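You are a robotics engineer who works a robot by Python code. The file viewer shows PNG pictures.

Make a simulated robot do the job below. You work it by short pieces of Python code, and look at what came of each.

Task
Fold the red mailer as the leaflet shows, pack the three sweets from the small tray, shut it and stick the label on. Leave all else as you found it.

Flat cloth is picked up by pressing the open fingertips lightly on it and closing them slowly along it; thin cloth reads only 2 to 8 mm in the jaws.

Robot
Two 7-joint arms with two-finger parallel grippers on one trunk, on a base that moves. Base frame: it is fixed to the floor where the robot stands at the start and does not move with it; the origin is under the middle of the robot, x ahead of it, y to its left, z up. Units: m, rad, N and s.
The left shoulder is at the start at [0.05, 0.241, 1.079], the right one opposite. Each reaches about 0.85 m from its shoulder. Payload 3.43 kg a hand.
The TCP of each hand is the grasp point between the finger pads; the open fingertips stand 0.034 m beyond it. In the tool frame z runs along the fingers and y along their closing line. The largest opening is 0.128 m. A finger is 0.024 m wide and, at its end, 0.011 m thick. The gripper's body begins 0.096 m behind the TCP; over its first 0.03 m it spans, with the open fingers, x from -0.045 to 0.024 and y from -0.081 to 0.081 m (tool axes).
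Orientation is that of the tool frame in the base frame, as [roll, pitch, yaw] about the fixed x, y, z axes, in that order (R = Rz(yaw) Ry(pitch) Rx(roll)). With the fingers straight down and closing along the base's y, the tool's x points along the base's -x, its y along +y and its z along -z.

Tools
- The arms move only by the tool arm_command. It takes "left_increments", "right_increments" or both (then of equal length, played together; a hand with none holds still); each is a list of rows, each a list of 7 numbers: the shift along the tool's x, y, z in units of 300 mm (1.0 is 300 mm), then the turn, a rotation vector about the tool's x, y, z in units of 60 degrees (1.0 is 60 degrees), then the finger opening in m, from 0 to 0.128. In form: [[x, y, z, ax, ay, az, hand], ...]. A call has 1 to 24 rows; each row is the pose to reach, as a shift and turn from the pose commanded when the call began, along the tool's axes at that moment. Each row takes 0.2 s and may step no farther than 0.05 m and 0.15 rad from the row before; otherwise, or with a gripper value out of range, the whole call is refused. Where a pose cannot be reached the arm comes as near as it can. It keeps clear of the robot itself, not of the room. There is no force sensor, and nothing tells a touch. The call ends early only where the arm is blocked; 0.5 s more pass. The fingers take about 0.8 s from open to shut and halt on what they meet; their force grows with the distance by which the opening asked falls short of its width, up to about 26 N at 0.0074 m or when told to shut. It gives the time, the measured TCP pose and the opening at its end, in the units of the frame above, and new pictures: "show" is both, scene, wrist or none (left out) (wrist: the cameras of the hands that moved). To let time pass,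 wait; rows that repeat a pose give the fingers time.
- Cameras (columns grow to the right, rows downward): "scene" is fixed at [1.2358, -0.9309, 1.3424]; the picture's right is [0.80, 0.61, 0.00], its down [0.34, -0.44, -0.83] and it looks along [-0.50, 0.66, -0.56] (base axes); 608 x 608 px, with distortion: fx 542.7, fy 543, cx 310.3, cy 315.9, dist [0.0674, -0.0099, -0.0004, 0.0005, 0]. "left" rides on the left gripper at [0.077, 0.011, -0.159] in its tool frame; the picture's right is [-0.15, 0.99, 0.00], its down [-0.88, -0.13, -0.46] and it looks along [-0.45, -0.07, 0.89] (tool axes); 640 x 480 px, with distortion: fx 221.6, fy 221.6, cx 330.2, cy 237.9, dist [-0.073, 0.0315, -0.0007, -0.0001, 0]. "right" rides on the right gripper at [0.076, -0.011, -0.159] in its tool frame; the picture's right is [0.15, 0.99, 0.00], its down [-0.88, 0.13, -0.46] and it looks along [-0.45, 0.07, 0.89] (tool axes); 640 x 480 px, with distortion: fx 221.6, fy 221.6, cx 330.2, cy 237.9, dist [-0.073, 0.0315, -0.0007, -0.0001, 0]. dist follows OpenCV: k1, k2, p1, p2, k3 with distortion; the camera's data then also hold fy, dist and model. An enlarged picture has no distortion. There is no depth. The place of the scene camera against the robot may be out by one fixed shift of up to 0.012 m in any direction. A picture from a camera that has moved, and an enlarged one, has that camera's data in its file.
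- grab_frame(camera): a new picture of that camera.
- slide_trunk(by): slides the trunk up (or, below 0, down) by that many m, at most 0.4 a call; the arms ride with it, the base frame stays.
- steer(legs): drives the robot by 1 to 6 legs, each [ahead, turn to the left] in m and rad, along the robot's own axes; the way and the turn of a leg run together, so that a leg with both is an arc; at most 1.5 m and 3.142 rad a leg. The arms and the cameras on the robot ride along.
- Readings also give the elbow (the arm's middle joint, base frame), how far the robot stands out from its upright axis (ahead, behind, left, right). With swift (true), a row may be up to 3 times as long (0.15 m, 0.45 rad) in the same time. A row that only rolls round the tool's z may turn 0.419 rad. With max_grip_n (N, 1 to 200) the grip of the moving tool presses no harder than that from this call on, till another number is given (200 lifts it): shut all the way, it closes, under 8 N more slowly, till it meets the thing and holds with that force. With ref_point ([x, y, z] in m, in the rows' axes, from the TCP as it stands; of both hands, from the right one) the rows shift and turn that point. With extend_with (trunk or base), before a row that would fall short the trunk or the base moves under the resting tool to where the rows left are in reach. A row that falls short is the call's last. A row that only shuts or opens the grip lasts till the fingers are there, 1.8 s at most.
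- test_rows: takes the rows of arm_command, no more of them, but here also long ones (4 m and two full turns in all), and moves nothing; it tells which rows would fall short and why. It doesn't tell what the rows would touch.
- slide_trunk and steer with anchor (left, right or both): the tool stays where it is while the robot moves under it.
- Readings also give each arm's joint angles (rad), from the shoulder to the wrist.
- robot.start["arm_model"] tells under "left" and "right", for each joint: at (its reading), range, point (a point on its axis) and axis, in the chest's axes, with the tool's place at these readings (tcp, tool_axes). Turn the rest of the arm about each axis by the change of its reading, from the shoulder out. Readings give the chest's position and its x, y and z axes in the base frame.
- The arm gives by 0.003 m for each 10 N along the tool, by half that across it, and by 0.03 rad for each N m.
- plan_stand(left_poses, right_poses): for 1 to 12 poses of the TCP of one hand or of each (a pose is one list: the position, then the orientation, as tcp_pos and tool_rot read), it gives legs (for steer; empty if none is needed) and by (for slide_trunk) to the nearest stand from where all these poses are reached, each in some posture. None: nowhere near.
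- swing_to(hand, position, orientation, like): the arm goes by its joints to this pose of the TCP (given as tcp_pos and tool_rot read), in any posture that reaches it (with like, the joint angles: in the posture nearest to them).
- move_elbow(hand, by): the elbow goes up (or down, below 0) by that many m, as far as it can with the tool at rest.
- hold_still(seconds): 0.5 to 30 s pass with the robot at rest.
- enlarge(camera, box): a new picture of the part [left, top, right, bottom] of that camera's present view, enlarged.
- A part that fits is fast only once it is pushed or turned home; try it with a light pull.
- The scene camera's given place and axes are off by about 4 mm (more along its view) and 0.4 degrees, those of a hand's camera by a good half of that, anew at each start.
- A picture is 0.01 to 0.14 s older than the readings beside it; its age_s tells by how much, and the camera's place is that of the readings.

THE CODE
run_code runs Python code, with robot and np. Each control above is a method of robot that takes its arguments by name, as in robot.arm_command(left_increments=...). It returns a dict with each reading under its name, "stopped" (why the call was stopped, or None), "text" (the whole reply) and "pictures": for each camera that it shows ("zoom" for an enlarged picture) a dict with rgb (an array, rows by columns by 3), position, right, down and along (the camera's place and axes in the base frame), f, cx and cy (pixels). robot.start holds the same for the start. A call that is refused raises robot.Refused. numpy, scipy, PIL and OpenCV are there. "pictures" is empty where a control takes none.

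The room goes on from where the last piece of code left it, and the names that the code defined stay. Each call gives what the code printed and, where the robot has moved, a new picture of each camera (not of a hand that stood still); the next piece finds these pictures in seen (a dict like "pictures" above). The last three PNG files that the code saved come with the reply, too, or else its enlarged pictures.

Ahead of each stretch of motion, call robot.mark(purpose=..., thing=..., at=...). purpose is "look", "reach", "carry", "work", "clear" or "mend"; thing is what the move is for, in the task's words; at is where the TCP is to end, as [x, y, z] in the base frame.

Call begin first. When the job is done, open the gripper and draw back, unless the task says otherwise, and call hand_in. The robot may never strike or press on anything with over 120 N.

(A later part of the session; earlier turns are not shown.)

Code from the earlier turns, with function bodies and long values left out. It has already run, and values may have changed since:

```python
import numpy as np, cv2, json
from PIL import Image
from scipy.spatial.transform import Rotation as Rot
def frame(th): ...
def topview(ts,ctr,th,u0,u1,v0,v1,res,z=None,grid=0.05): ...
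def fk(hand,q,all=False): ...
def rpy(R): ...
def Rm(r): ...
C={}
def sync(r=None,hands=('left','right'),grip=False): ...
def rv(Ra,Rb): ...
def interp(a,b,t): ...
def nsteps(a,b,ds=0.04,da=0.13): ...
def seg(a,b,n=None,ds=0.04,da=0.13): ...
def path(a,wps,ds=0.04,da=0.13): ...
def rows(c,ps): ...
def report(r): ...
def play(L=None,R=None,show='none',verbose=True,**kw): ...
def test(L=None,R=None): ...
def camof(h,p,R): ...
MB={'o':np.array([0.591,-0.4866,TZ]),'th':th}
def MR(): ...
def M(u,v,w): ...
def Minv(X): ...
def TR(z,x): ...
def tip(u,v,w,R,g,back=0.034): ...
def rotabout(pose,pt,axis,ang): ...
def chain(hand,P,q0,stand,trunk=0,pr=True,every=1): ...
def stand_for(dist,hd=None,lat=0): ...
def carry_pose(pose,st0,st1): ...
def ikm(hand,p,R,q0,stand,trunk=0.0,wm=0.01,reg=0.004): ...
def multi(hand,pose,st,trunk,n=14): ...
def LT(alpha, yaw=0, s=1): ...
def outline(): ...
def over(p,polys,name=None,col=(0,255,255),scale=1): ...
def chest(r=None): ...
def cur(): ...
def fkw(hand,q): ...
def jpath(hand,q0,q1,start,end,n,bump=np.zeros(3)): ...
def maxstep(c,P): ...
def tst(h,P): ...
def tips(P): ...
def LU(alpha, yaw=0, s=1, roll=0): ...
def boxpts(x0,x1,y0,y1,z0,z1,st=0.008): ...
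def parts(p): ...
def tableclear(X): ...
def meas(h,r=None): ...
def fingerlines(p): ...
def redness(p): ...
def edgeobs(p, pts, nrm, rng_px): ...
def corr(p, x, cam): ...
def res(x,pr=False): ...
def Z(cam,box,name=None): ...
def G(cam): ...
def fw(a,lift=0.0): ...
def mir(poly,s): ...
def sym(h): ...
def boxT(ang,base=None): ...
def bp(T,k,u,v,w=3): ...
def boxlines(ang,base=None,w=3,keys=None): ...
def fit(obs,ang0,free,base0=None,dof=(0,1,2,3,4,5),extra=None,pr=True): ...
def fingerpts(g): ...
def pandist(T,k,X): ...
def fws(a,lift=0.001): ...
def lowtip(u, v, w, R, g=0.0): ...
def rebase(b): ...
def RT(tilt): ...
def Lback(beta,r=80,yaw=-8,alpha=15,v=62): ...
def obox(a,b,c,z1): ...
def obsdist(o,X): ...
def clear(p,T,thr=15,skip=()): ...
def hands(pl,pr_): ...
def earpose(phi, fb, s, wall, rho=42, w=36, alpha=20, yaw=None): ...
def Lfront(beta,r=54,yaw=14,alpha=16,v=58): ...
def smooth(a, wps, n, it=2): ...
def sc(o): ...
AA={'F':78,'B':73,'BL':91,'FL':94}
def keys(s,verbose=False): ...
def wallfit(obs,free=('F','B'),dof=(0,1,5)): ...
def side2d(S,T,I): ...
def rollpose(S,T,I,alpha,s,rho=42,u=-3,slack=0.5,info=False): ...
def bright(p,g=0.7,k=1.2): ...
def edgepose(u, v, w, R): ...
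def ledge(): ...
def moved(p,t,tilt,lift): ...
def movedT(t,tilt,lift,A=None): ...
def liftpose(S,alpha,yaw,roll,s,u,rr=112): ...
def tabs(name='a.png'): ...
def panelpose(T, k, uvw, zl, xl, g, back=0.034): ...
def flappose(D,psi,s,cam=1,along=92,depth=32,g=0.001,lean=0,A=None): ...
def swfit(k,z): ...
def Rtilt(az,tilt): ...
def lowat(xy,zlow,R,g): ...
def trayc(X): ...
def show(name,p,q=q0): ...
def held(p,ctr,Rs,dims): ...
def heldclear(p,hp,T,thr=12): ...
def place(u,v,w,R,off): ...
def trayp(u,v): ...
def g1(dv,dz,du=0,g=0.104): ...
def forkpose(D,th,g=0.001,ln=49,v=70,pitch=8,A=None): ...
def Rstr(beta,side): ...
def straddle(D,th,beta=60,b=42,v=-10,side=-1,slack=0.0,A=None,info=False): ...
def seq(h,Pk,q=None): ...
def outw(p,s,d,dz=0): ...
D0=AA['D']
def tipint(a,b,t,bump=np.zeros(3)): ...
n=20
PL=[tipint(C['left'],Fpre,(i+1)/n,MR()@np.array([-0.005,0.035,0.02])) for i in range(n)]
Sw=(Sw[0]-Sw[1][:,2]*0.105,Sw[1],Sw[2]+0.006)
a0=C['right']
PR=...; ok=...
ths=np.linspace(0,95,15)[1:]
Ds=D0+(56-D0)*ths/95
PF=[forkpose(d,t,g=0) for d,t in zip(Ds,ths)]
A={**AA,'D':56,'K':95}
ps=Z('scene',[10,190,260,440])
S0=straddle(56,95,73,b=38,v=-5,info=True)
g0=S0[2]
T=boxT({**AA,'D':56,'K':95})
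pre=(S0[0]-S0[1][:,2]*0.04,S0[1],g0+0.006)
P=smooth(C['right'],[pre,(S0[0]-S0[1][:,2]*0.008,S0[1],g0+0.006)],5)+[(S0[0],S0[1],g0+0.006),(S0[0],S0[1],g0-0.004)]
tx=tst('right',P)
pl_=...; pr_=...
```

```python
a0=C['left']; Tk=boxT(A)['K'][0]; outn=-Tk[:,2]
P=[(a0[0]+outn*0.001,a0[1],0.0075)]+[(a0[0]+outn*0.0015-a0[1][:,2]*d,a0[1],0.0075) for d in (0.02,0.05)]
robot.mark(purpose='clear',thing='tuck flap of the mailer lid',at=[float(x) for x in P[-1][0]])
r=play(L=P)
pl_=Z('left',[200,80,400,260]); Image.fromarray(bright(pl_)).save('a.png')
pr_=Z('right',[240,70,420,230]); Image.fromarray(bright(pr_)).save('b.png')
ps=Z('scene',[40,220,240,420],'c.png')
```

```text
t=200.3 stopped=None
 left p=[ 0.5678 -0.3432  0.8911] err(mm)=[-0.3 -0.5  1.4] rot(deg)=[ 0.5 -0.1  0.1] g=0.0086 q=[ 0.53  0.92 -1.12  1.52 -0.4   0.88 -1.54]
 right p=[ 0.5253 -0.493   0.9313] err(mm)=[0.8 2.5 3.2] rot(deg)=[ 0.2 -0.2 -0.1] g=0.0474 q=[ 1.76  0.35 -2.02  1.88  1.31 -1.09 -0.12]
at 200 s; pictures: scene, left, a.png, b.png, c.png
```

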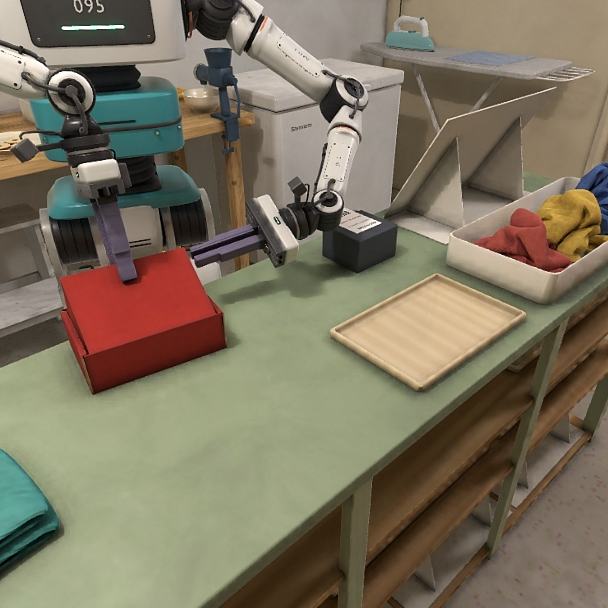

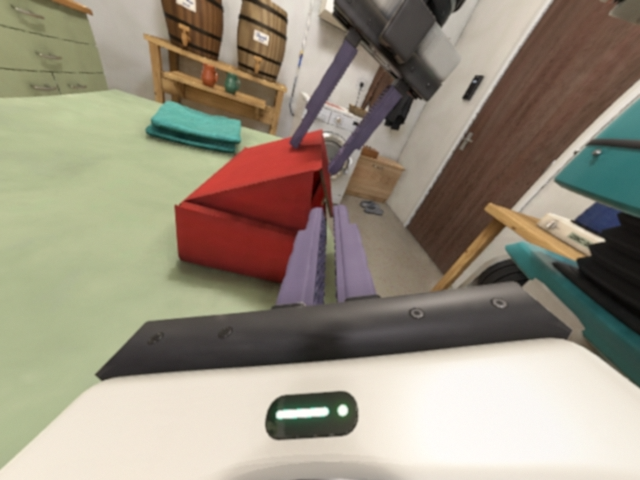

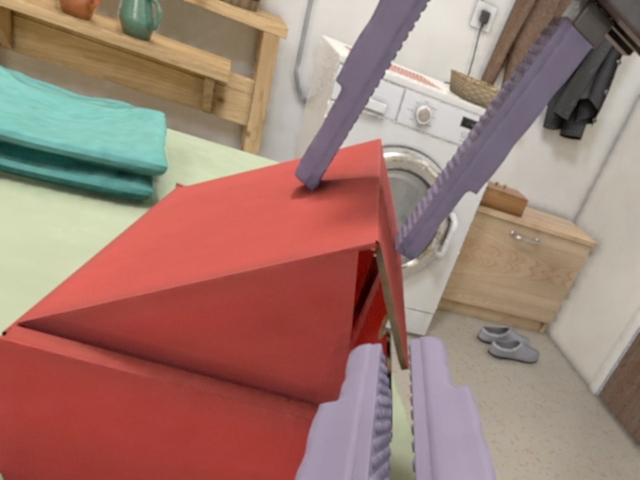

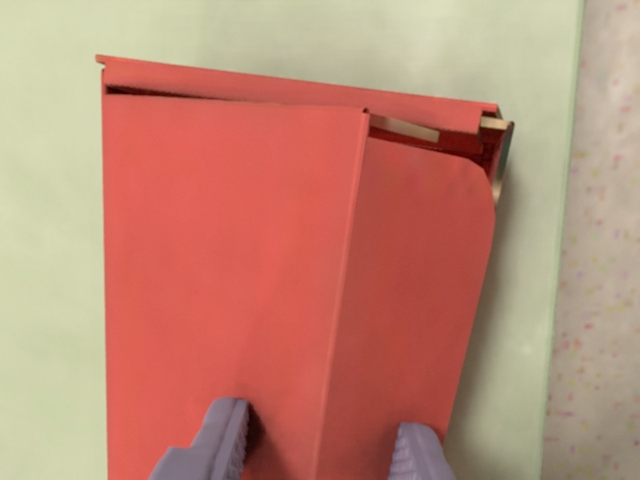

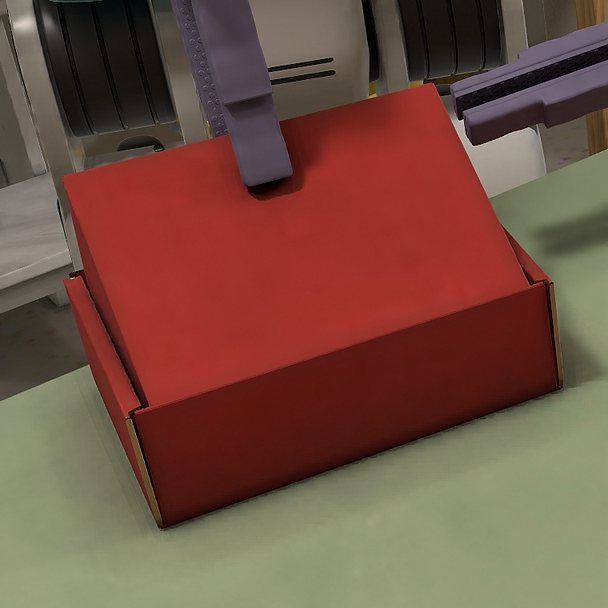

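```python
obs=[(ps,'SR',(70.5,-109,0),(160,529)),(ps,'SL',(70.5,109,0),(563,387)),(ps,'B',(138.5,105.5,0),(545,281)),(ps,'B',(138.5,-105.5,0),(131,413)),(ps,'D',(273.5,98,0),(433,84)),(ps,'D',(273.5,-98,0),(63,177)),(ps,'SR',(-70.5,-178.5,0),(65,280)),
(pr_,'F',(-138.5,-105.5,0),(514,121)),(pr_,'SR',(70.5,-178.5,0),(96,55)),(pr_,'D',(273.5,-98,0),(364,109)),(pr_,'SR',(-70.5,-178.5,0),(498,105)),(pr_,'K',(318,-93,0),(465,158)),(pr_,'K',(328,-89,0),(483,168)),(pr_,'K',(336.5,-72,0),(496,212)),
(pl_,'D',(273.5,-98,0),(379,140)),(pl_,'D',(273.5,98,0),(377,242)),(pl_,'K',(336.5,72,0),(409,366))]
A4,b4=fit(obs,A,['F','B','D','K'],dof=(0,1,2,5))
T4=boxT(A4,b4); print('tip',[np.round(Minv(bp(T4,'K',336.5,v,0)),1) for v in(-72,72)],'wall',[np.round(Minv(bp(T4,'F',-138.5,v,3)),1) for v in (-72,72)],'hinge',np.round(Minv(bp(T4,'D',138.5,0,1.5)),1))
over(pl_,boxlines(A4,b4,w=0,keys=['D','K','F','SL']),'a.png'); over(pr_,boxlines(A4,b4,w=0,keys=['D','K','F']),'b.png')
m_=meas('right'); 
for sy in (1,-1):
    X=m_[0]+m_[1]@np.array([0,sy*m_[2]/2,0.033]); print(np.round(Minv(X),1),[np.round(T4[k][0].T@(X-T4[k][1])*1000,1) for k in 'DK'])
```

```text
res B (138.5, 105.5, 0) [-0.2  2. ]
  res B (138.5, -105.5, 0) [3.3 2. ]
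  res K (318, -93, 0) [ 2.2 -0.1]
  res K (328, -89, 0) [1.3 3.2]
  res K (336.5, -72, 0) [-2.9 10. ]
{'F': 86.4, 'B': 92.3, 'D': 55.7, 'K': 94.2} base at [ 1.7  3.6 -1.1] rot [0.  0.  0.8] rms 2.14
tip [array([-74.8, -69.4,  84.7]), array([-76.7,  74.6,  84.7])] wall [array([-70.6, -69.4,  68.3]), array([-72.5,  74.6,  68.3])] hinge [69.5  4.5 68.3]
[-62.2  -2.2 112.3] [array([273.5,  -4.9,  33.9]), array([305.8,  -4.9,  -0.9])]
[-16.9  -2.3 126.2] [array([242.5,  -5.7,  -1.9]), array([272.4,  -5.7,  32.7])]
at 200 s; pictures: a.png, b.png
```

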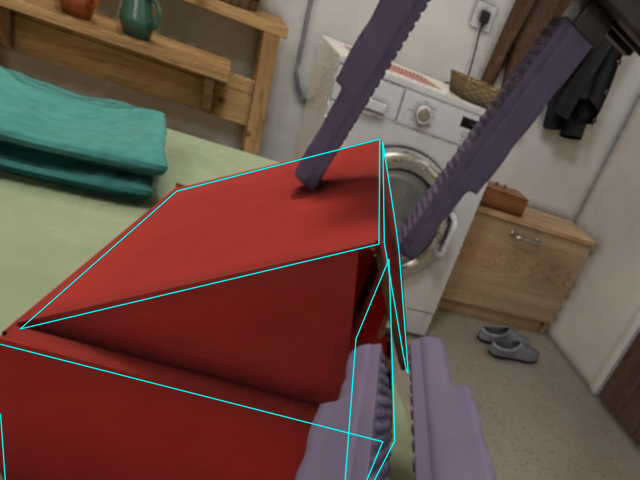

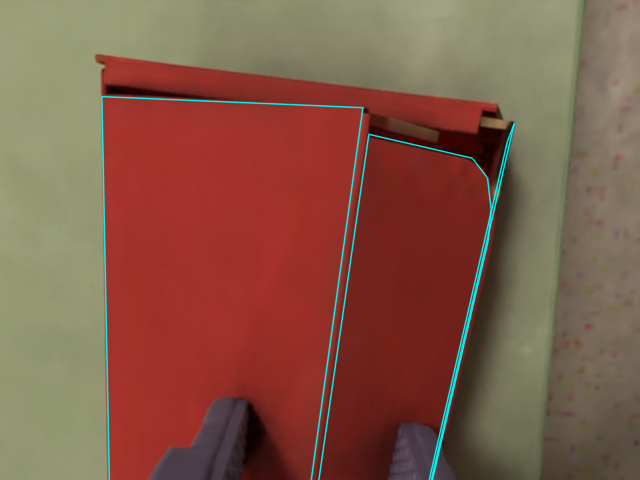

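```python
rebase(b4); thb=np.degrees(MB['th']); AA.update({k:float(A4[k]) for k in('F','B','D','K')})
def corner(D,th,gap=None):
    T=boxT({**AA,'D':D,'K':th},b4); U=bp(T,'D',242.5,-5.3,-1.9); Lw=bp(T,'K',305.8,-5.3,-0.9)
    y=(Lw-U); d=np.linalg.norm(y); y/=d; x=-T['base'][0][:,1]; x=x-y*(x@y); x/=np.linalg.norm(x); z=np.cross(x,y)
    if z[2]>0: y=-y; z=-z
    g=d if gap is None else gap; sgn=np.sign((Lw-U)@y)
    return (U+sgn*y*g/2-z*0.033,np.stack([x,y,z],1),g)
c0=corner(AA['D'],AA['K']); Cr0=C['right']; print(c0[2],np.degrees(rv(c0[1],Cr0[1])),(Cr0[0]-c0[0])*1000)
def cc(D,th,gap=None,dg=-0.001):
    p=corner(D,th,gap); return (p[0]+Cr0[0]-c0[0],p[1]@c0[1].T@Cr0[1],p[2]+dg)
for D in (55.7,59,61,65,66):
    T=boxT({**AA,'D':D,'K':103},b4); p=cc(D,103); print(D,'tip',np.round(Minv(bp(T,'K',336.5,0,0)),1),'gap',round(p[2],4),clear(corner(D,103),T,10))
P=[cc(55.7,103),cc(55.7,103),cc(57.5,103),cc(59.5,103)]
robot.mark(purpose='work',thing='tuck flap and lid of the red mailer',at=[float(x) for x in cc(65,103)[0]])
r=play(R=P)
pl_=Z('left',[200,80,400,260]); Image.fromarray(bright(pl_)).save('a.png')
pr_=Z('right',[300,80,440,240]); Image.fromarray(bright(pr_)).save('b.png')
```

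```text
0.047365487624478966 [-0.1227  0.2243  0.7308] [-0.7426 -2.5192 -3.2264]
55.7 tip [-68.7  -0.   80.7] gap 0.043 {'finger-D': 2, 'finger-K': 1}
59 tip [-69.2  -0.   72.8] gap 0.043 {'finger-D': 2, 'finger-K': 1}
61 tip [-69.2  -0.   68.1] gap 0.043 {'finger-D': 2, 'finger-K': 1}
65 tip [-68.9   0.   58.5] gap 0.043 {'finger-D': 2, 'finger-K': 1}
66 tip [-68.7  -0.   56.1] gap 0.043 {'finger-D': 2, 'finger-K': 1}
t=201.7 stopped=None
 left p=[ 0.5677 -0.3432  0.891 ] err(mm)=[-0.4 -0.5  1.3] rot(deg)=[ 0.5 -0.1 -0. ] g=0.0086 q=[ 0.53  0.92 -1.12  1.52 -0.4   0.88 -1.54]
 right p=[ 0.519  -0.4947  0.9204] err(mm)=[-0.6 -1.   2.4] rot(deg)=[0.3 0.2 0.2] g=0.0438 q=[ 1.74  0.36 -2.07  2.    1.04 -1.09  0.09]
at 202 s; pictures: scene, right, a.png, b.png
```

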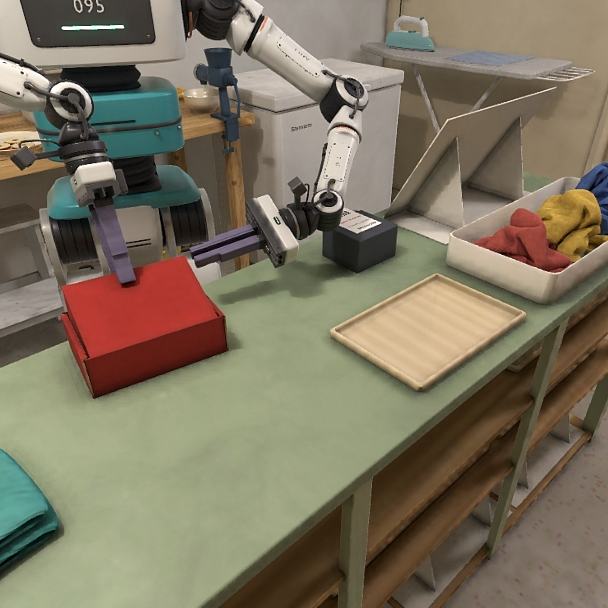

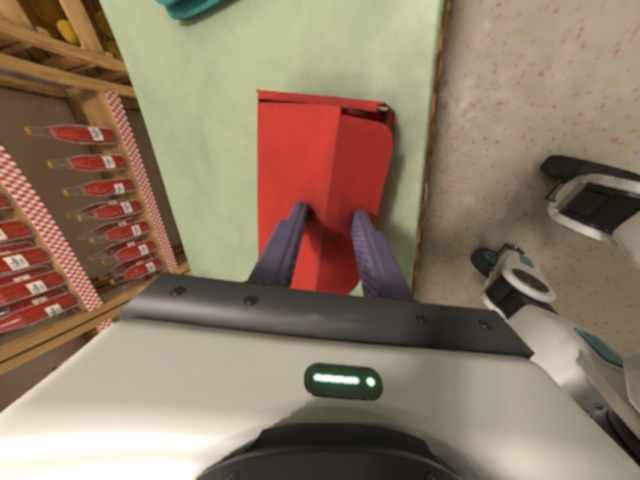

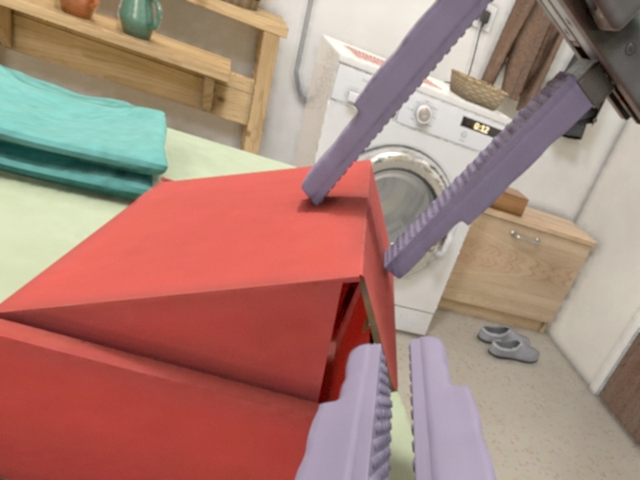

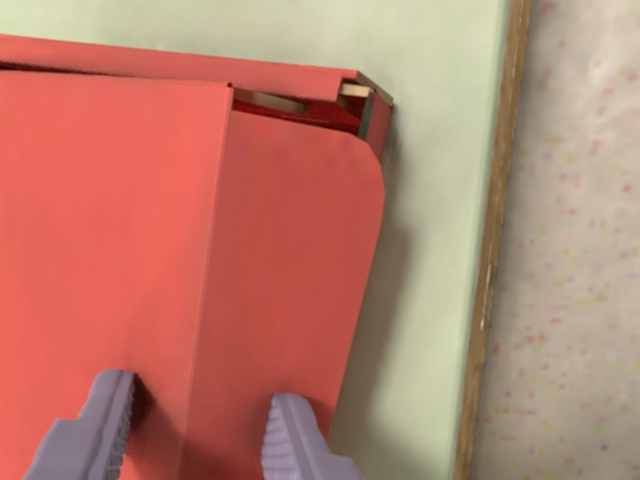

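```python
ps=Z('scene',[40,220,240,420],'c.png')
obs=[(pr_,'F',(-138.5,-105.5,0),(374,92)),(pr_,'F',(-70.5,-105.5,0),(394,106)),(pr_,'D',(273.5,-98,0),(232,86)),(pr_,'SR',(-70.5,-178.5,0),(357,71)),(pr_,'K',(318,-93,0),(347,133)),(pr_,'K',(328,-89,0),(368,143)),
(pl_,'D',(273.5,-98,0),(371,161)),(pl_,'D',(273.5,98,0),(361,276)),(pl_,'K',(336.5,72,0),(397,387))]
pl2=Z('left',[160,170,280,290]); Image.fromarray(bright(pl2)).save('a.png')
pr2=Z('right',[240,70,420,230]); Image.fromarray(bright(pr2)).save('b.png')
```

```text
at 202 s; pictures: c.png, a.png, b.png
```

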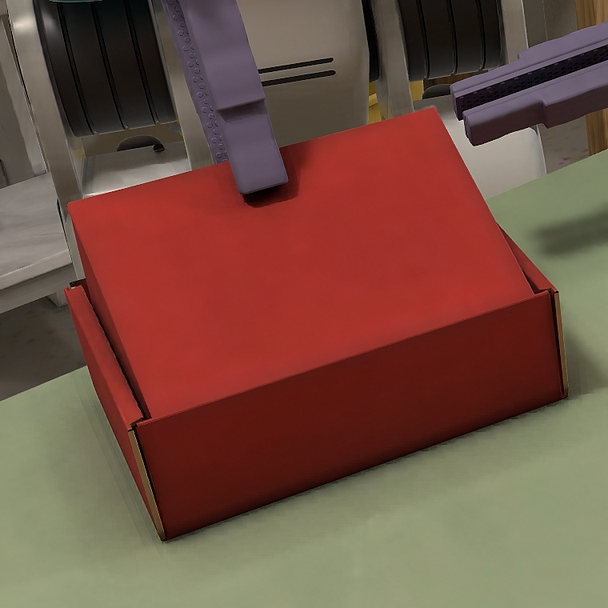

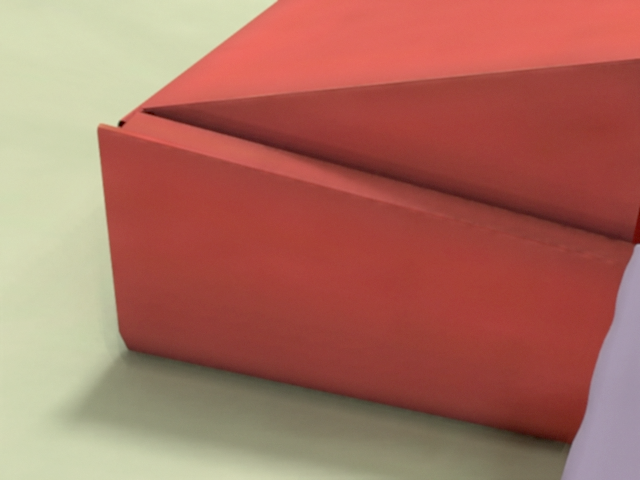

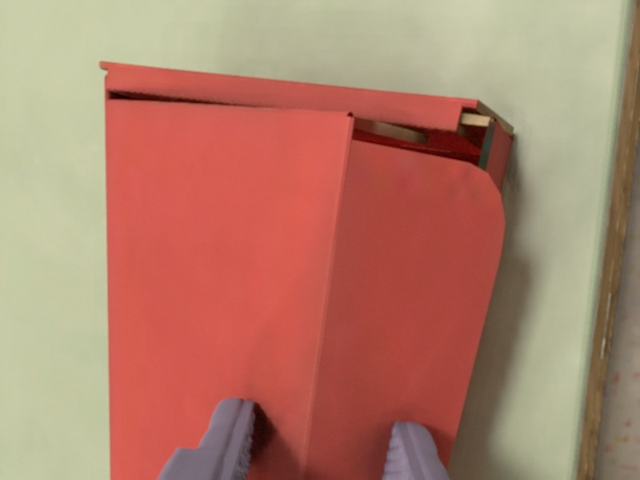

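```python
obs+=[(ps,'SR',(70.5,-109,0),(162,541)),(ps,'SL',(70.5,109,0),(568,396)),(ps,'B',(138.5,105.5,0),(549,291)),(ps,'D',(273.5,98,0),(437,108)),(ps,'D',(273.5,-98,0),(68,203)),(ps,'SR',(-70.5,-178.5,0),(65,289)),(ps,'SR',(70.5,-178.5,0),(128,432)),
(pl2,'SL',(70.5,178.5,0),(98,127)),(pl2,'SL',(70.5,109,0),(121,340)),(pr2,'SR',(70.5,-178.5,0),(99,62))]
A5,b5=fit(obs,{**AA,'D':59,'K':95},['F','B','D','K'],dof=(0,1,2,4,5))
T5=boxT(A5,b5); print('tip',[np.round(Minv(bp(T5,'K',336.5,v,0)),1) for v in(-72,72)],'wall',[np.round(Minv(bp(T5,'F',-138.5,v,3)),1) for v in (-72,72)],'hinge',np.round(Minv(bp(T5,'D',138.5,0,1.5)),1))
over(pl_,boxlines(A5,b5,w=0,keys=['D','K','F','SL']),'a.png'); over(pr2,boxlines(A5,b5,w=0,keys=['D','K','F']),'b.png')
m_=meas('right'); 
for sy in (1,-1):
    X=m_[0]+m_[1]@np.array([0,sy*m_[2]/2,0.033]); print(np.round(Minv(X),1),[np.round(T5[k][0].T@(X-T5[k][1])*1000,1) for k in 'DK'])
```

```text
res F (-70.5, -105.5, 0) [0.5 3.8]
  res K (328, -89, 0) [0.7 3.6]
  res K (336.5, 72, 0) [-3.4  0.9]
  res SL (70.5, 109, 0) [ 1.8 -0.9]
  res SL (70.5, 109, 0) [-0.5  3. ]
{'F': 86.3, 'B': 93.0, 'D': 62.1, 'K': 88.3} base at [11.2 -1.5 -0.1] rot [ 0.  -0.3 -0.1] rms 1.36
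tip [array([-74.2, -73.4,  70.1]), array([-74.1,  70.6,  70.1])] wall [array([-62.6, -73.4,  69. ]), array([-62.5,  70.6,  69. ])] hinge [77.8 -1.5 69.6]
[-62.2  -8.8 100.7] [array([278.8,  -7.4,  31.6]), array([303.8,  -7.4,  -2.9])]
[-22.5  -9.3 119.3] [array([250.4,  -7.9,  -1.8]), array([269.6,  -7.9,  24.5])]
at 202 s; pictures: a.png, b.png
```

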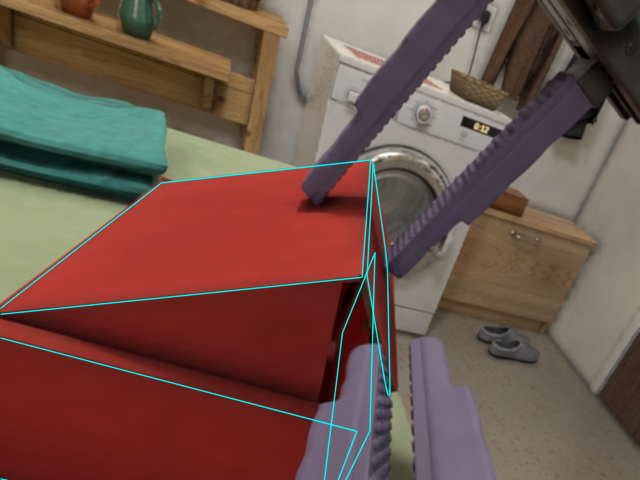

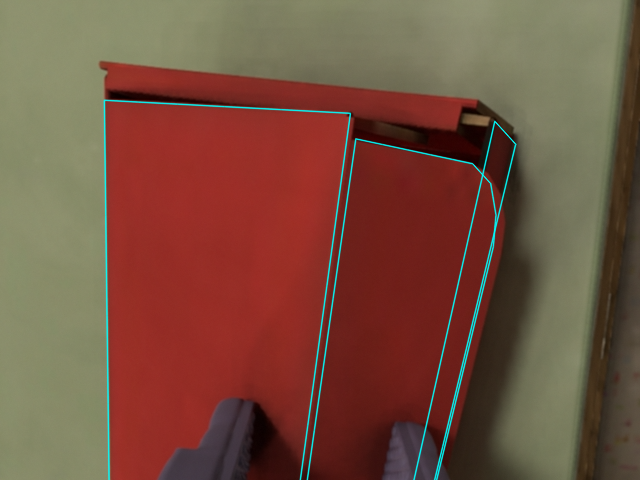

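```python
rebase(b5); thb=np.degrees(MB['th']); AA.update({k:float(A5[k]) for k in('F','B','D','K')}); T=boxT(AA)
print(np.round(Minv(bp(T,'B',120,0,0)),1),cur())
Rb_=LU(42,-3,1,0)
Lb=tip(81.5,-15,48,Rb_,0.0)
a0=C['left']
w1=tipint(a0,Lb,0.45); w1=(M(20,150,125)-w1[1][:,2]*0.034,w1[1],0.0)
PL=smooth(a0,[w1,tip(100,110,110,interp(a0,Lb,0.85)[1],0),tip(92,5,66,Rb_,0)],10)+[tip(86,-15,48,Rb_,0),Lb]
print(maxstep(a0,PL))
for a in PL: print(np.round(Minv(a[0]+a[1][:,2]*0.034)),clear(a,T,15),hands(a,C['right']))
print(tst('left',PL))
```

```text
[69.4  0.  51. ] ((np.float64(0.1584), np.float64(-0.2178), -0.544), np.float64(0.15060000000000007))
(np.float64(0.0304), np.float64(0.099))
[-50. 127. 111.] {} 120
[-22. 136. 116.] {} 128
[  5. 141. 120.] {} 135
[ 32. 139. 121.] {} 139
[ 59. 130. 118.] {} 141
[ 82. 113. 111.] {} 140
[ 94.  88. 101.] {} 132
[96. 61. 89.] {} 122
[94. 33. 78.] {'finger-B': 15} 114
[92.  5. 66.] {'finger-B': 12, 'finger-D': 13} 99
[ 86. -15.  48.] {'finger-B': 4, 'finger-D': 5} 78
[ 81. -15.  48.] {'finger-B': 0, 'finger-D': 0, 'body-D': 14, 'body-DL': 14} 76
every row is in reach
at 202 s; pictures: scene
```

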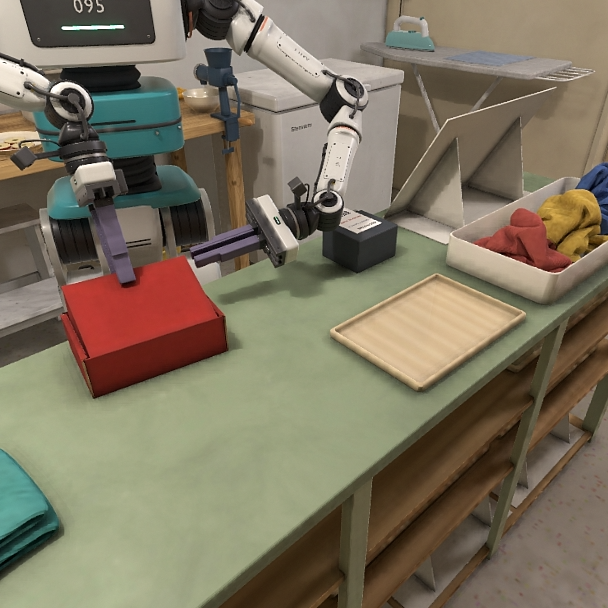

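```python
robot.mark(purpose='reach',thing='back wall of the red mailer, to steady it',at=[float(x) for x in Lb[0]])
r=play(L=PL)
ps=Z('scene',[40,220,240,420]); over(ps,boxlines(AA,w=0,keys=['B','D','SR']),'c.png')
pl_=Z('left',[250,100,500,290]); over(pl_,boxlines(AA,w=0,keys=['B','D','K']),'a.png')
m_=meas('right'); print(np.degrees(np.arcsin(-m_[1][2,2])))
```

```text
t=204.5 stopped=None
 left p=[ 0.6666 -0.5321  0.8501] err(mm)=[ 0.6 -1.2 -1.2] rot(deg)=[-0.  -0.2 -0.4] g=0.0000 q=[ 1.12  0.29 -1.44  0.84 -1.06  0.86 -1.3 ]
 right p=[ 0.5191 -0.4945  0.9204] err(mm)=[-0.5 -0.8  2.4] rot(deg)=[0.4 0.3 0.1] g=0.0437 q=[ 1.74  0.36 -2.07  2.    1.05 -1.09  0.09]
65.04016350179734
at 204 s; pictures: scene, left, c.png, a.png
```

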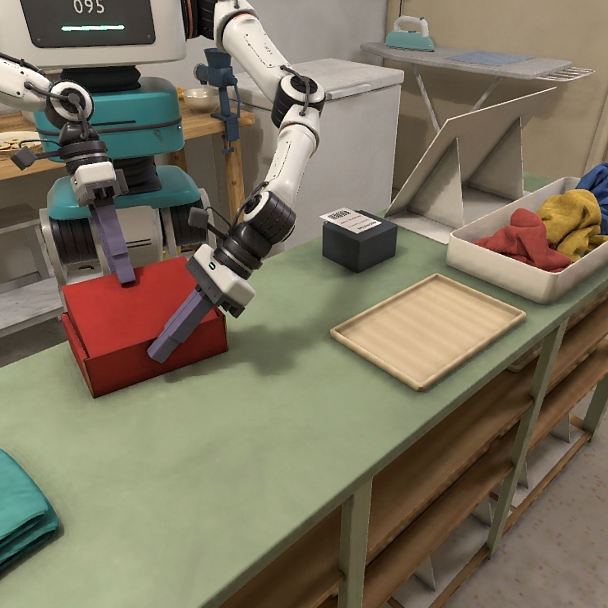

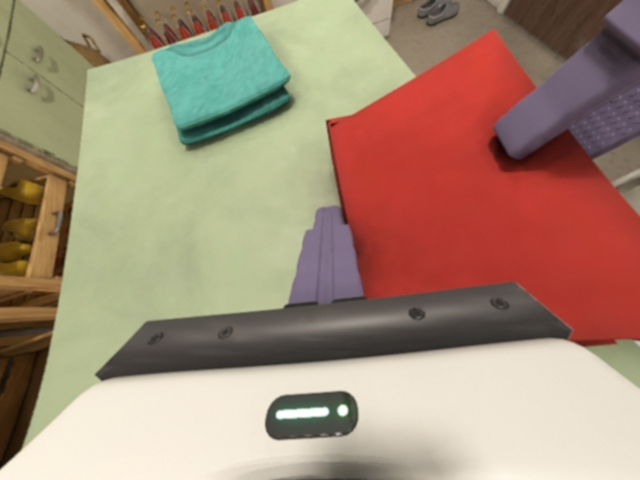

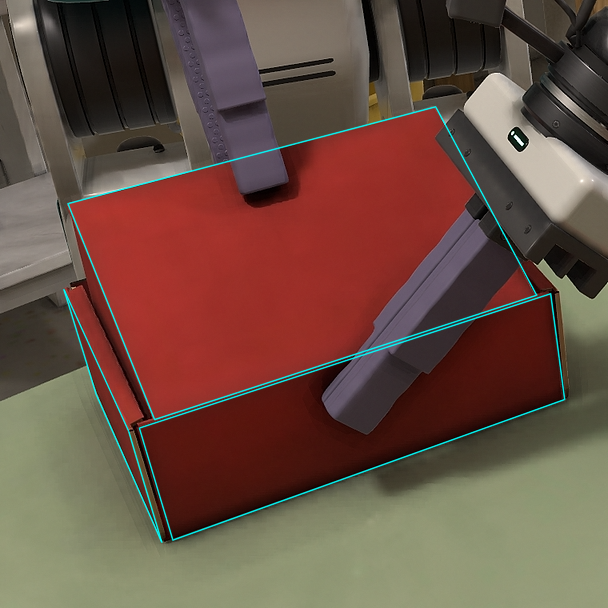

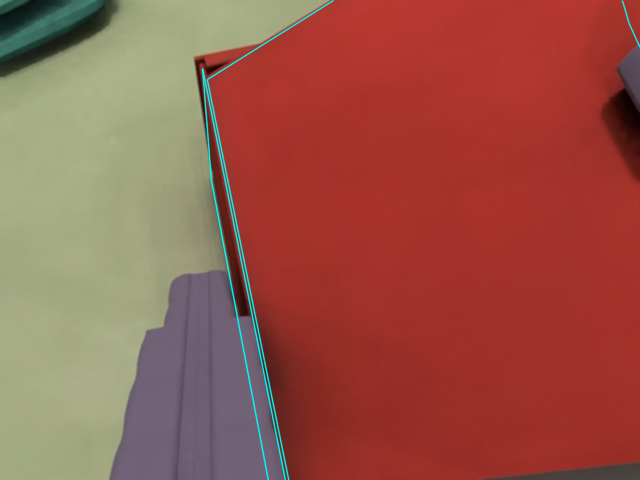

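```python
Cr0=C['right']; m0=meas('right'); gR=m0[2]
sy=1 if (m0[1][:,1]@MR()[:,0])<0 else -1
low=np.array([0,sy*gR/2,0.033]); Xl=m0[0]+m0[1]@low; T=boxT(AA); kl=T['K'][0].T@(Xl-T['K'][1])*1000; print(sy,kl)
def pushpose(D,th,beta,du=0,g=None):
    T=boxT({**AA,'D':D,'K':th}); R=rotabout(Cr0,Cr0[0],MR()[:,1],beta-65)[1]
    X=bp(T,'K',*kl)+MR()[:,0]*du/1000
    return (X-R@low+(Cr0[0]+Cr0[1]@low-Xl),R,Cr0[2] if g is None else g)
print(np.degrees(np.arcsin(-pushpose(57,103,68)[1][2,2])))
for D,th,be in ((62.1,88.3,65),(58,89,68),(57,96,68),(57,103,68),(61,103,64),(66,103,59)):
    p=pushpose(D,th,be); T=boxT({**AA,'D':D,'K':th}); U=p[0]-(Cr0[0]+Cr0[1]@low-Xl)+p[1]@(low*[1,-1,1])
    print(D,th,'upper on lid',np.round(T['D'][0].T@(U-T['D'][1])*1000,1),'tip',np.round(Minv(bp(T,'K',336.5,0,0)),1),clear(C['left'],T,12,skip=('B',)))
P=[pushpose(58,89.5,68),pushpose(57,96,68,0.5),pushpose(57,103,68,1.0)]
robot.mark(purpose='work',thing='tuck flap and lid of the red mailer',at=[float(x) for x in pushpose(66,103,59)[0]])
r=play(R=P)
pr2=Z('right',[240,70,420,230]); Image.fromarray(bright(pr2)).save('b.png')
ps=Z('scene',[40,220,240,420],'c.png')
```

```text
1 [304.3746  -7.1443  -3.1027]
67.65680289855229
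62.1 88.3 upper on lid [251.1  -7.7  -1.4] tip [-85.   -0.   70.7] {'finger-D': 0}
58 89 upper on lid [251.4  -7.7  -1.9] tip [-83.9   0.   81.2] {'finger-D': 0, 'body-D': 11, 'body-DL': 11}
57 96 upper on lid [248.2  -7.7  -1.9] tip [-76.9  -0.   80.1] {'finger-D': 0, 'body-D': 11, 'body-DL': 10}
57 103 upper on lid [244.4  -7.7  -2. ] tip [-69.8  -0.   77.2] {'finger-D': 0, 'body-D': 11, 'body-DL': 10}
61 103 upper on lid [244.4  -7.7  -2. ] tip [-70.   -0.   67.7] {'finger-D': 0}
66 103 upper on lid [244.4  -7.7  -2. ] tip [-69.3  -0.   55.7] {'finger-D': 1}
t=205.4 stopped=None
 left p=[ 0.6664 -0.5319  0.8502] err(mm)=[ 0.4 -1.  -1.1] rot(deg)=[-0.  -0.1 -0.3] g=0.0000 q=[ 1.13  0.29 -1.44  0.85 -1.06  0.86 -1.29]
 right p=[ 0.5309 -0.4983  0.9279] err(mm)=[-0.9 -0.   2.1] rot(deg)=[0.1 0.3 0.2] g=0.0440 q=[ 1.78  0.35 -2.06  1.92  1.19 -1.06 -0.03]
at 205 s; pictures: scene, right, b.png, c.png
```

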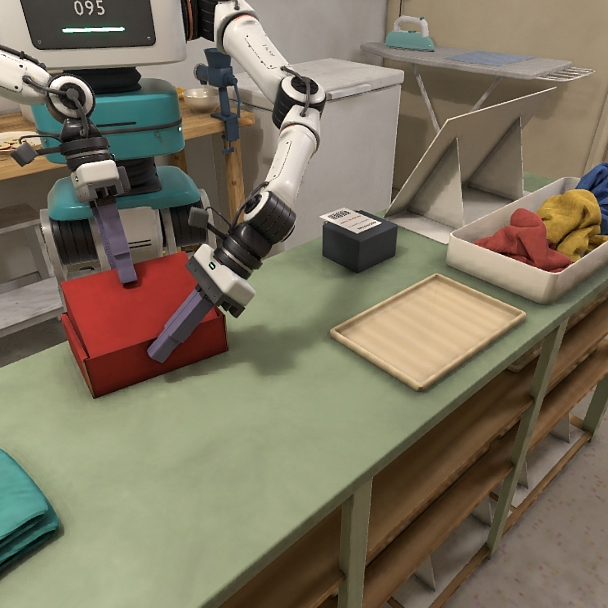

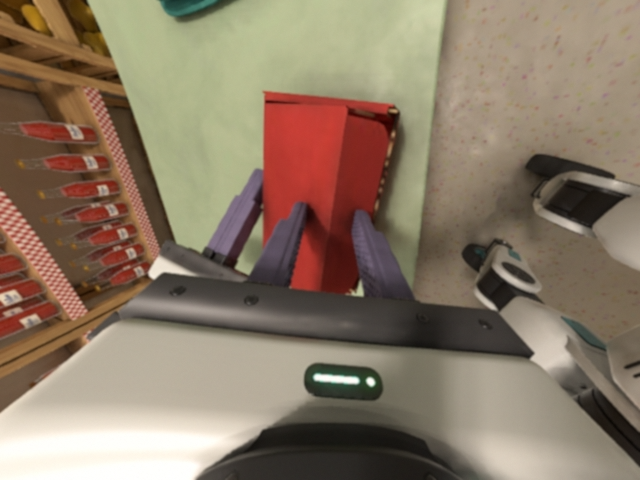

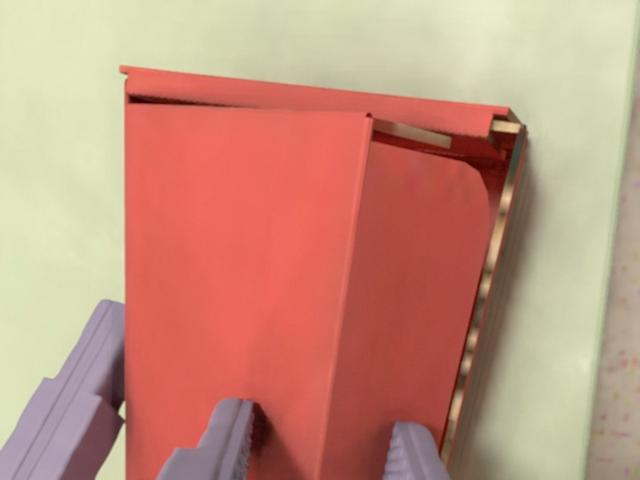

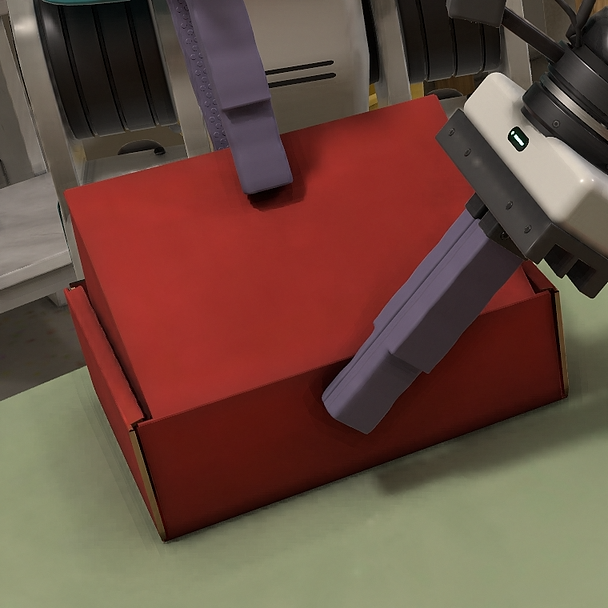

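```python
z1=Z('right',[355,130,415,215]); z2=Z('right',[335,265,375,305])
A6={**AA,'D':57.5,'K':102}
over({**z1,'rgb':bright(z1)},boxlines(A6,w=0,keys=['K'])+boxlines(A6,w=3,keys=['F']),'a.png'); Image.fromarray(bright(z1)).save('b.png'); Image.fromarray(bright(z2)).save('c.png')
```

```text
at 205 s; pictures: a.png, b.png, c.png
```

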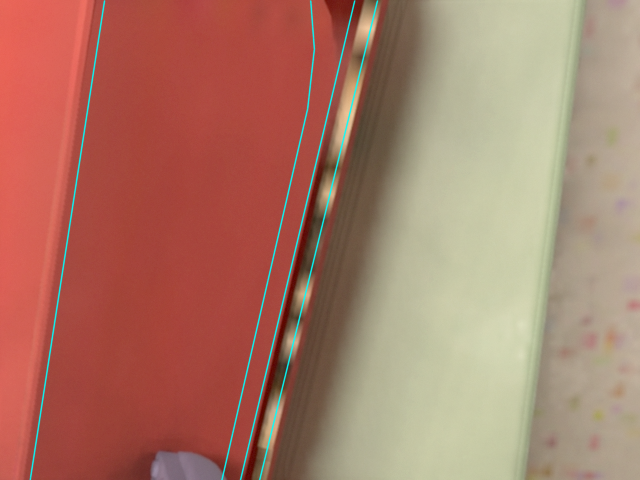

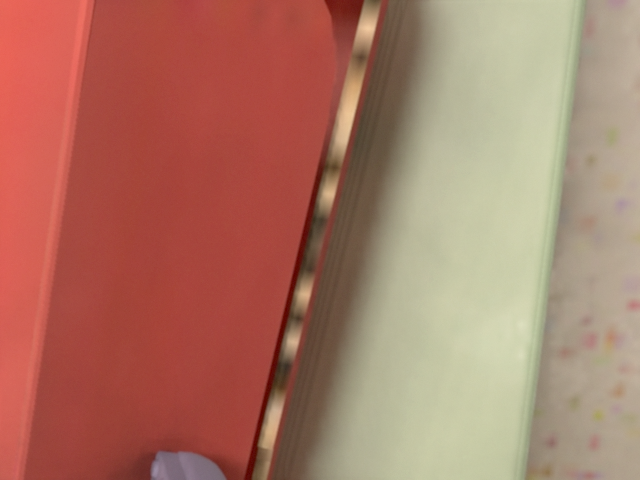

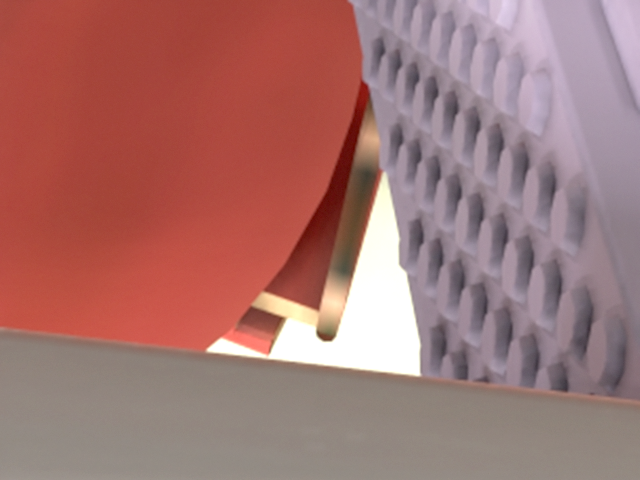

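```python
P=[pushpose(57.5,103,67.5,2.8),pushpose(61,103,64,2.8),pushpose(64.5,103,61,2.0),pushpose(67.5,102,59,1.0)]
r=play(R=P)
pr2=Z('right',[240,70,420,230]); Image.fromarray(bright(pr2)).save('b.png')
ps=Z('scene',[40,220,240,420],'c.png')
m_=meas('right')
for sy in (1,-1):
    for o in (0,0.011): print(np.round(Minv(m_[0]+m_[1]@np.array([0,sy*(m_[2]/2+o),0.033])),1))
```

```text
t=206.8 stopped=None
 left p=[ 0.6665 -0.5318  0.8502] err(mm)=[ 0.5 -0.9 -1.1] rot(deg)=[-0.  -0.1 -0.3] g=0.0000 q=[ 1.13  0.29 -1.44  0.85 -1.06  0.86 -1.29]
 right p=[ 0.5207 -0.4932  0.9044] err(mm)=[-0.2  1.   2.2] rot(deg)=[-0.   0.3  0.3] g=0.0427 q=[ 1.7   0.35 -2.13  2.05  0.83 -1.11  0.24]
[-67.7  -5.6  84.6]
[-77.1  -5.6  78.9]
[-31.1  -5.9 106.7]
[-21.7  -5.9 112.3]
at 207 s; pictures: scene, right, b.png, c.png
```

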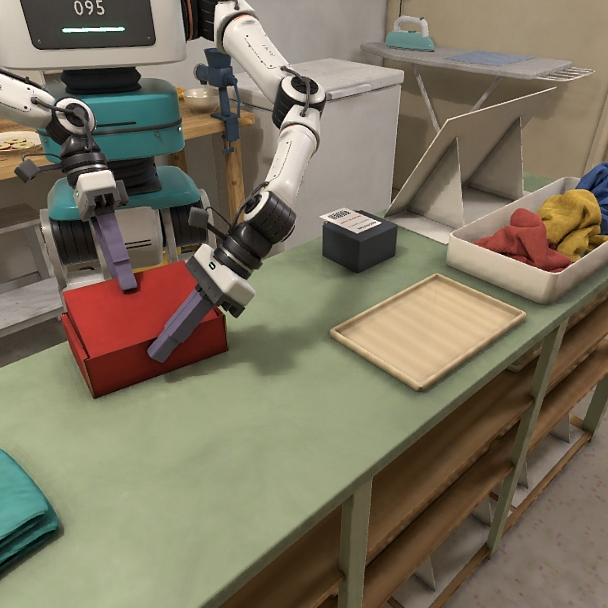

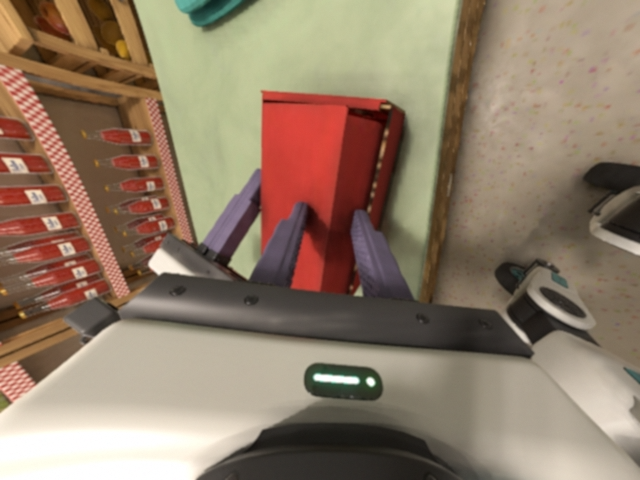

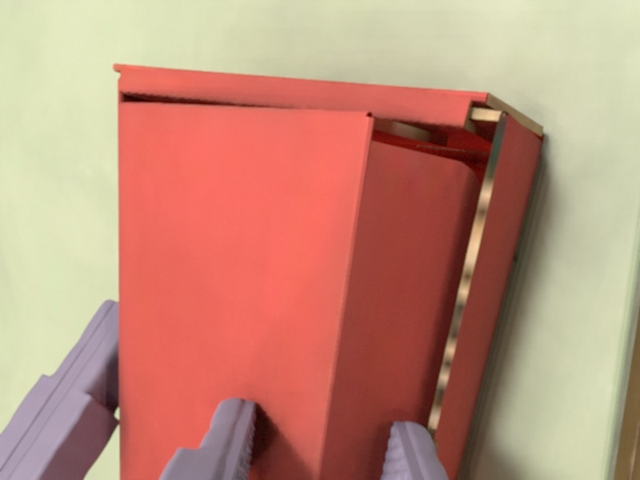

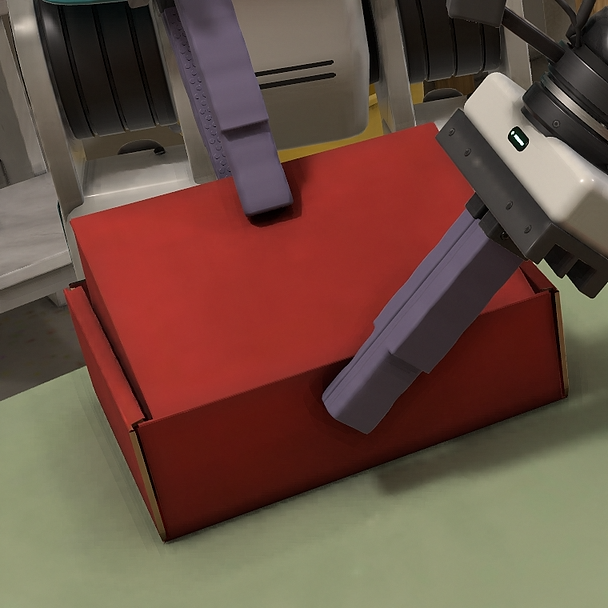

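```python
Cr1=C['right']; R1=Cr1[1]; Uc=Cr1[0]+R1@np.array([0,-0.0427/2,0.033]); Um=m_[0]+m_[1]@np.array([0,-m_[2]/2,0.033])
Hn=bp(boxT(AA),'D',138.5,-6,1.5); print(np.round(Minv(Hn),1),np.round(Minv(Um),1))
def presspose(de,g):
    U=Hn+Rot.from_rotvec(-MR()[:,1]*np.radians(de)).as_matrix()@(Um-Hn)+(Uc-Um)
    return (U-R1@np.array([0,-g/2,0.033]),R1,g)
P=[presspose(0,0.050),presspose(0.5,0.059),presspose(2,0.059),presspose(8,0.059),presspose(14,0.059),presspose(19,0.059),presspose(22.0,0.059)]
for p in P: print(np.round(Minv(p[0]+p[1]@np.array([0,-p[2]/2,0.033])-(Uc-Um)),1),np.round(Minv(p[0]+p[1]@np.array([0,p[2]/2,0.033])),1))
print(tst('right',P))
robot.mark(purpose='work',thing='lid of the red mailer, pressing it shut',at=[float(x) for x in P[-1][0]])
r=play(R=P)
m2=meas('right'); print(np.round(Minv(m2[0]+m2[1]@np.array([0,-m2[2]/2,0.033])),1))
pr2=Z('right',[240,70,440,250]); Image.fromarray(bright(pr2)).save('b.png')
ps=Z('scene',[40,220,240,420],'c.png')
```

```text
[67.  -6.  69.4] [-31.1  -5.9 106.7]
[-31.1  -5.9 106.7] [-73.3  -6.3  78.6]
[-31.4  -5.9 105.8] [-81.3  -6.2  73.1]
[-32.4  -5.9 103.2] [-82.2  -6.2  70.5]
[-35.4  -5.9  92.6] [-85.2  -6.2  59.9]
[-37.2  -5.9  81.8] [-87.   -6.2  49.1]
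[-37.9  -5.9  72.7] [-87.7  -6.2  40. ]
[-37.9  -5.9  67.2] [-87.7  -6.2  34.5]
every row is in reach
t=208.6 stopped=None
 left p=[ 0.6653 -0.5309  0.8509] err(mm)=[-0.7 -0.  -0.4] rot(deg)=[-0.1 -0.1 -0.2] g=0.0000 q=[ 1.13  0.29 -1.47  0.85 -1.03  0.85 -1.3 ]
 right p=[ 0.5084 -0.4889  0.8613] err(mm)=[0.4 0.3 2.8] rot(deg)=[-0.1 -0.2 -0.3] g=0.0592 q=[ 1.61  0.31 -2.2   2.02  0.69 -1.11  0.34]
[-37.   -6.6  68.2]
at 209 s; pictures: scene, right, b.png, c.png
```

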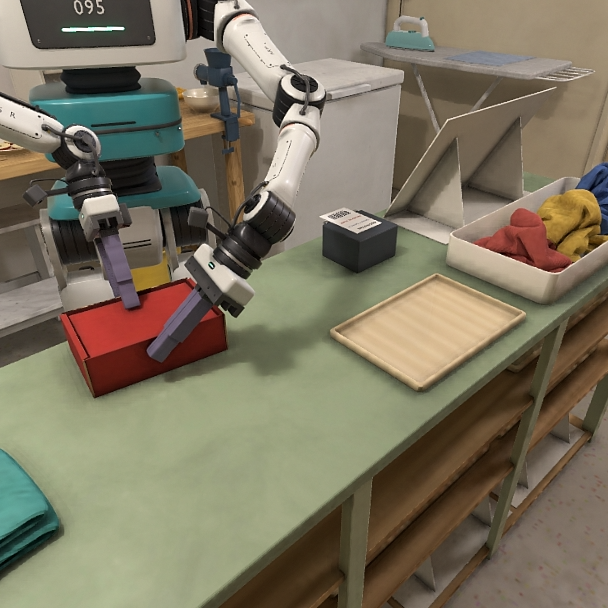

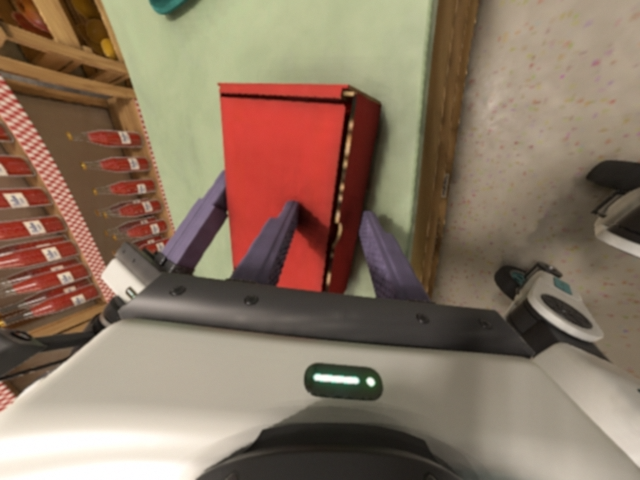

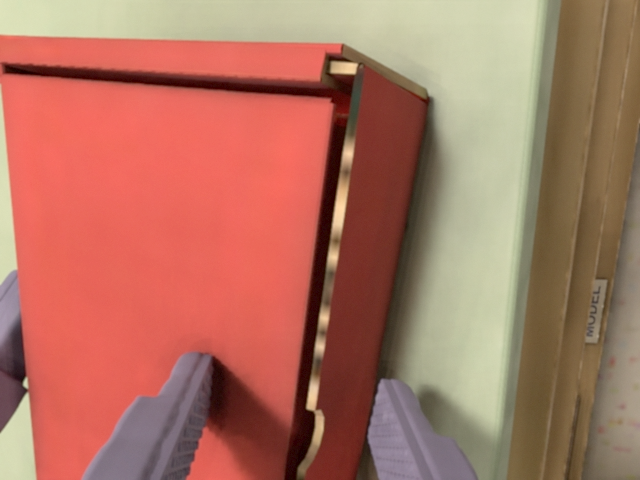

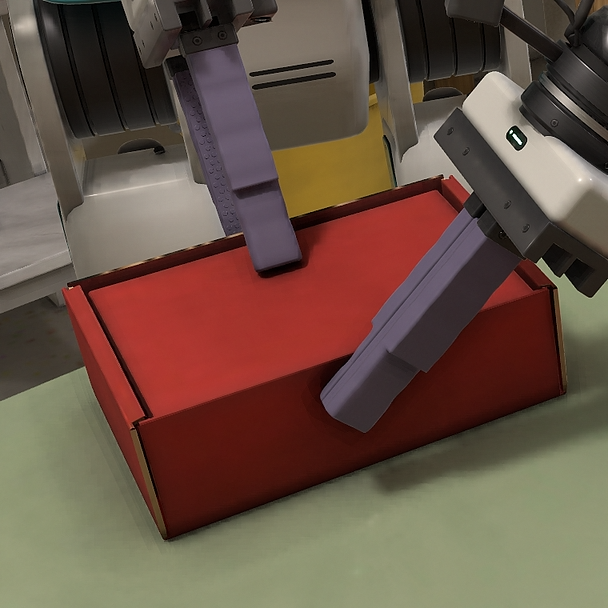

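```python
a0=C['right']
P=[(a0[0]+[0,0,d],a0[1],a0[2]) for d in (0.002,0.0045,0.008,0.02,0.05)]
robot.mark(purpose='clear',thing='lid of the red mailer',at=[float(x) for x in P[-1][0]])
r=play(R=P)
pr2=Z('right',[240,70,440,250]); Image.fromarray(bright(pr2)).save('b.png')
ps=Z('scene',[40,220,240,420],'c.png')
pl_=Z('left',[310,70,630,310]); Image.fromarray(bright(pl_)).save('a.png')
```

```text
t=210.1 stopped=None
 left p=[ 0.6658 -0.5309  0.8506] err(mm)=[-0.2 -0.  -0.7] rot(deg)=[-0.1 -0.1 -0.2] g=0.0000 q=[ 1.13  0.29 -1.47  0.85 -1.03  0.85 -1.3 ]
 right p=[ 0.5078 -0.4882  0.9081] err(mm)=[-0.2  1.  -0.4] rot(deg)=[-0.   0.2 -0.1] g=0.0594 q=[ 1.72  0.35 -2.13  2.1   0.82 -1.14  0.29]
at 210 s; pictures: scene, right, b.png, c.png, a.png
```

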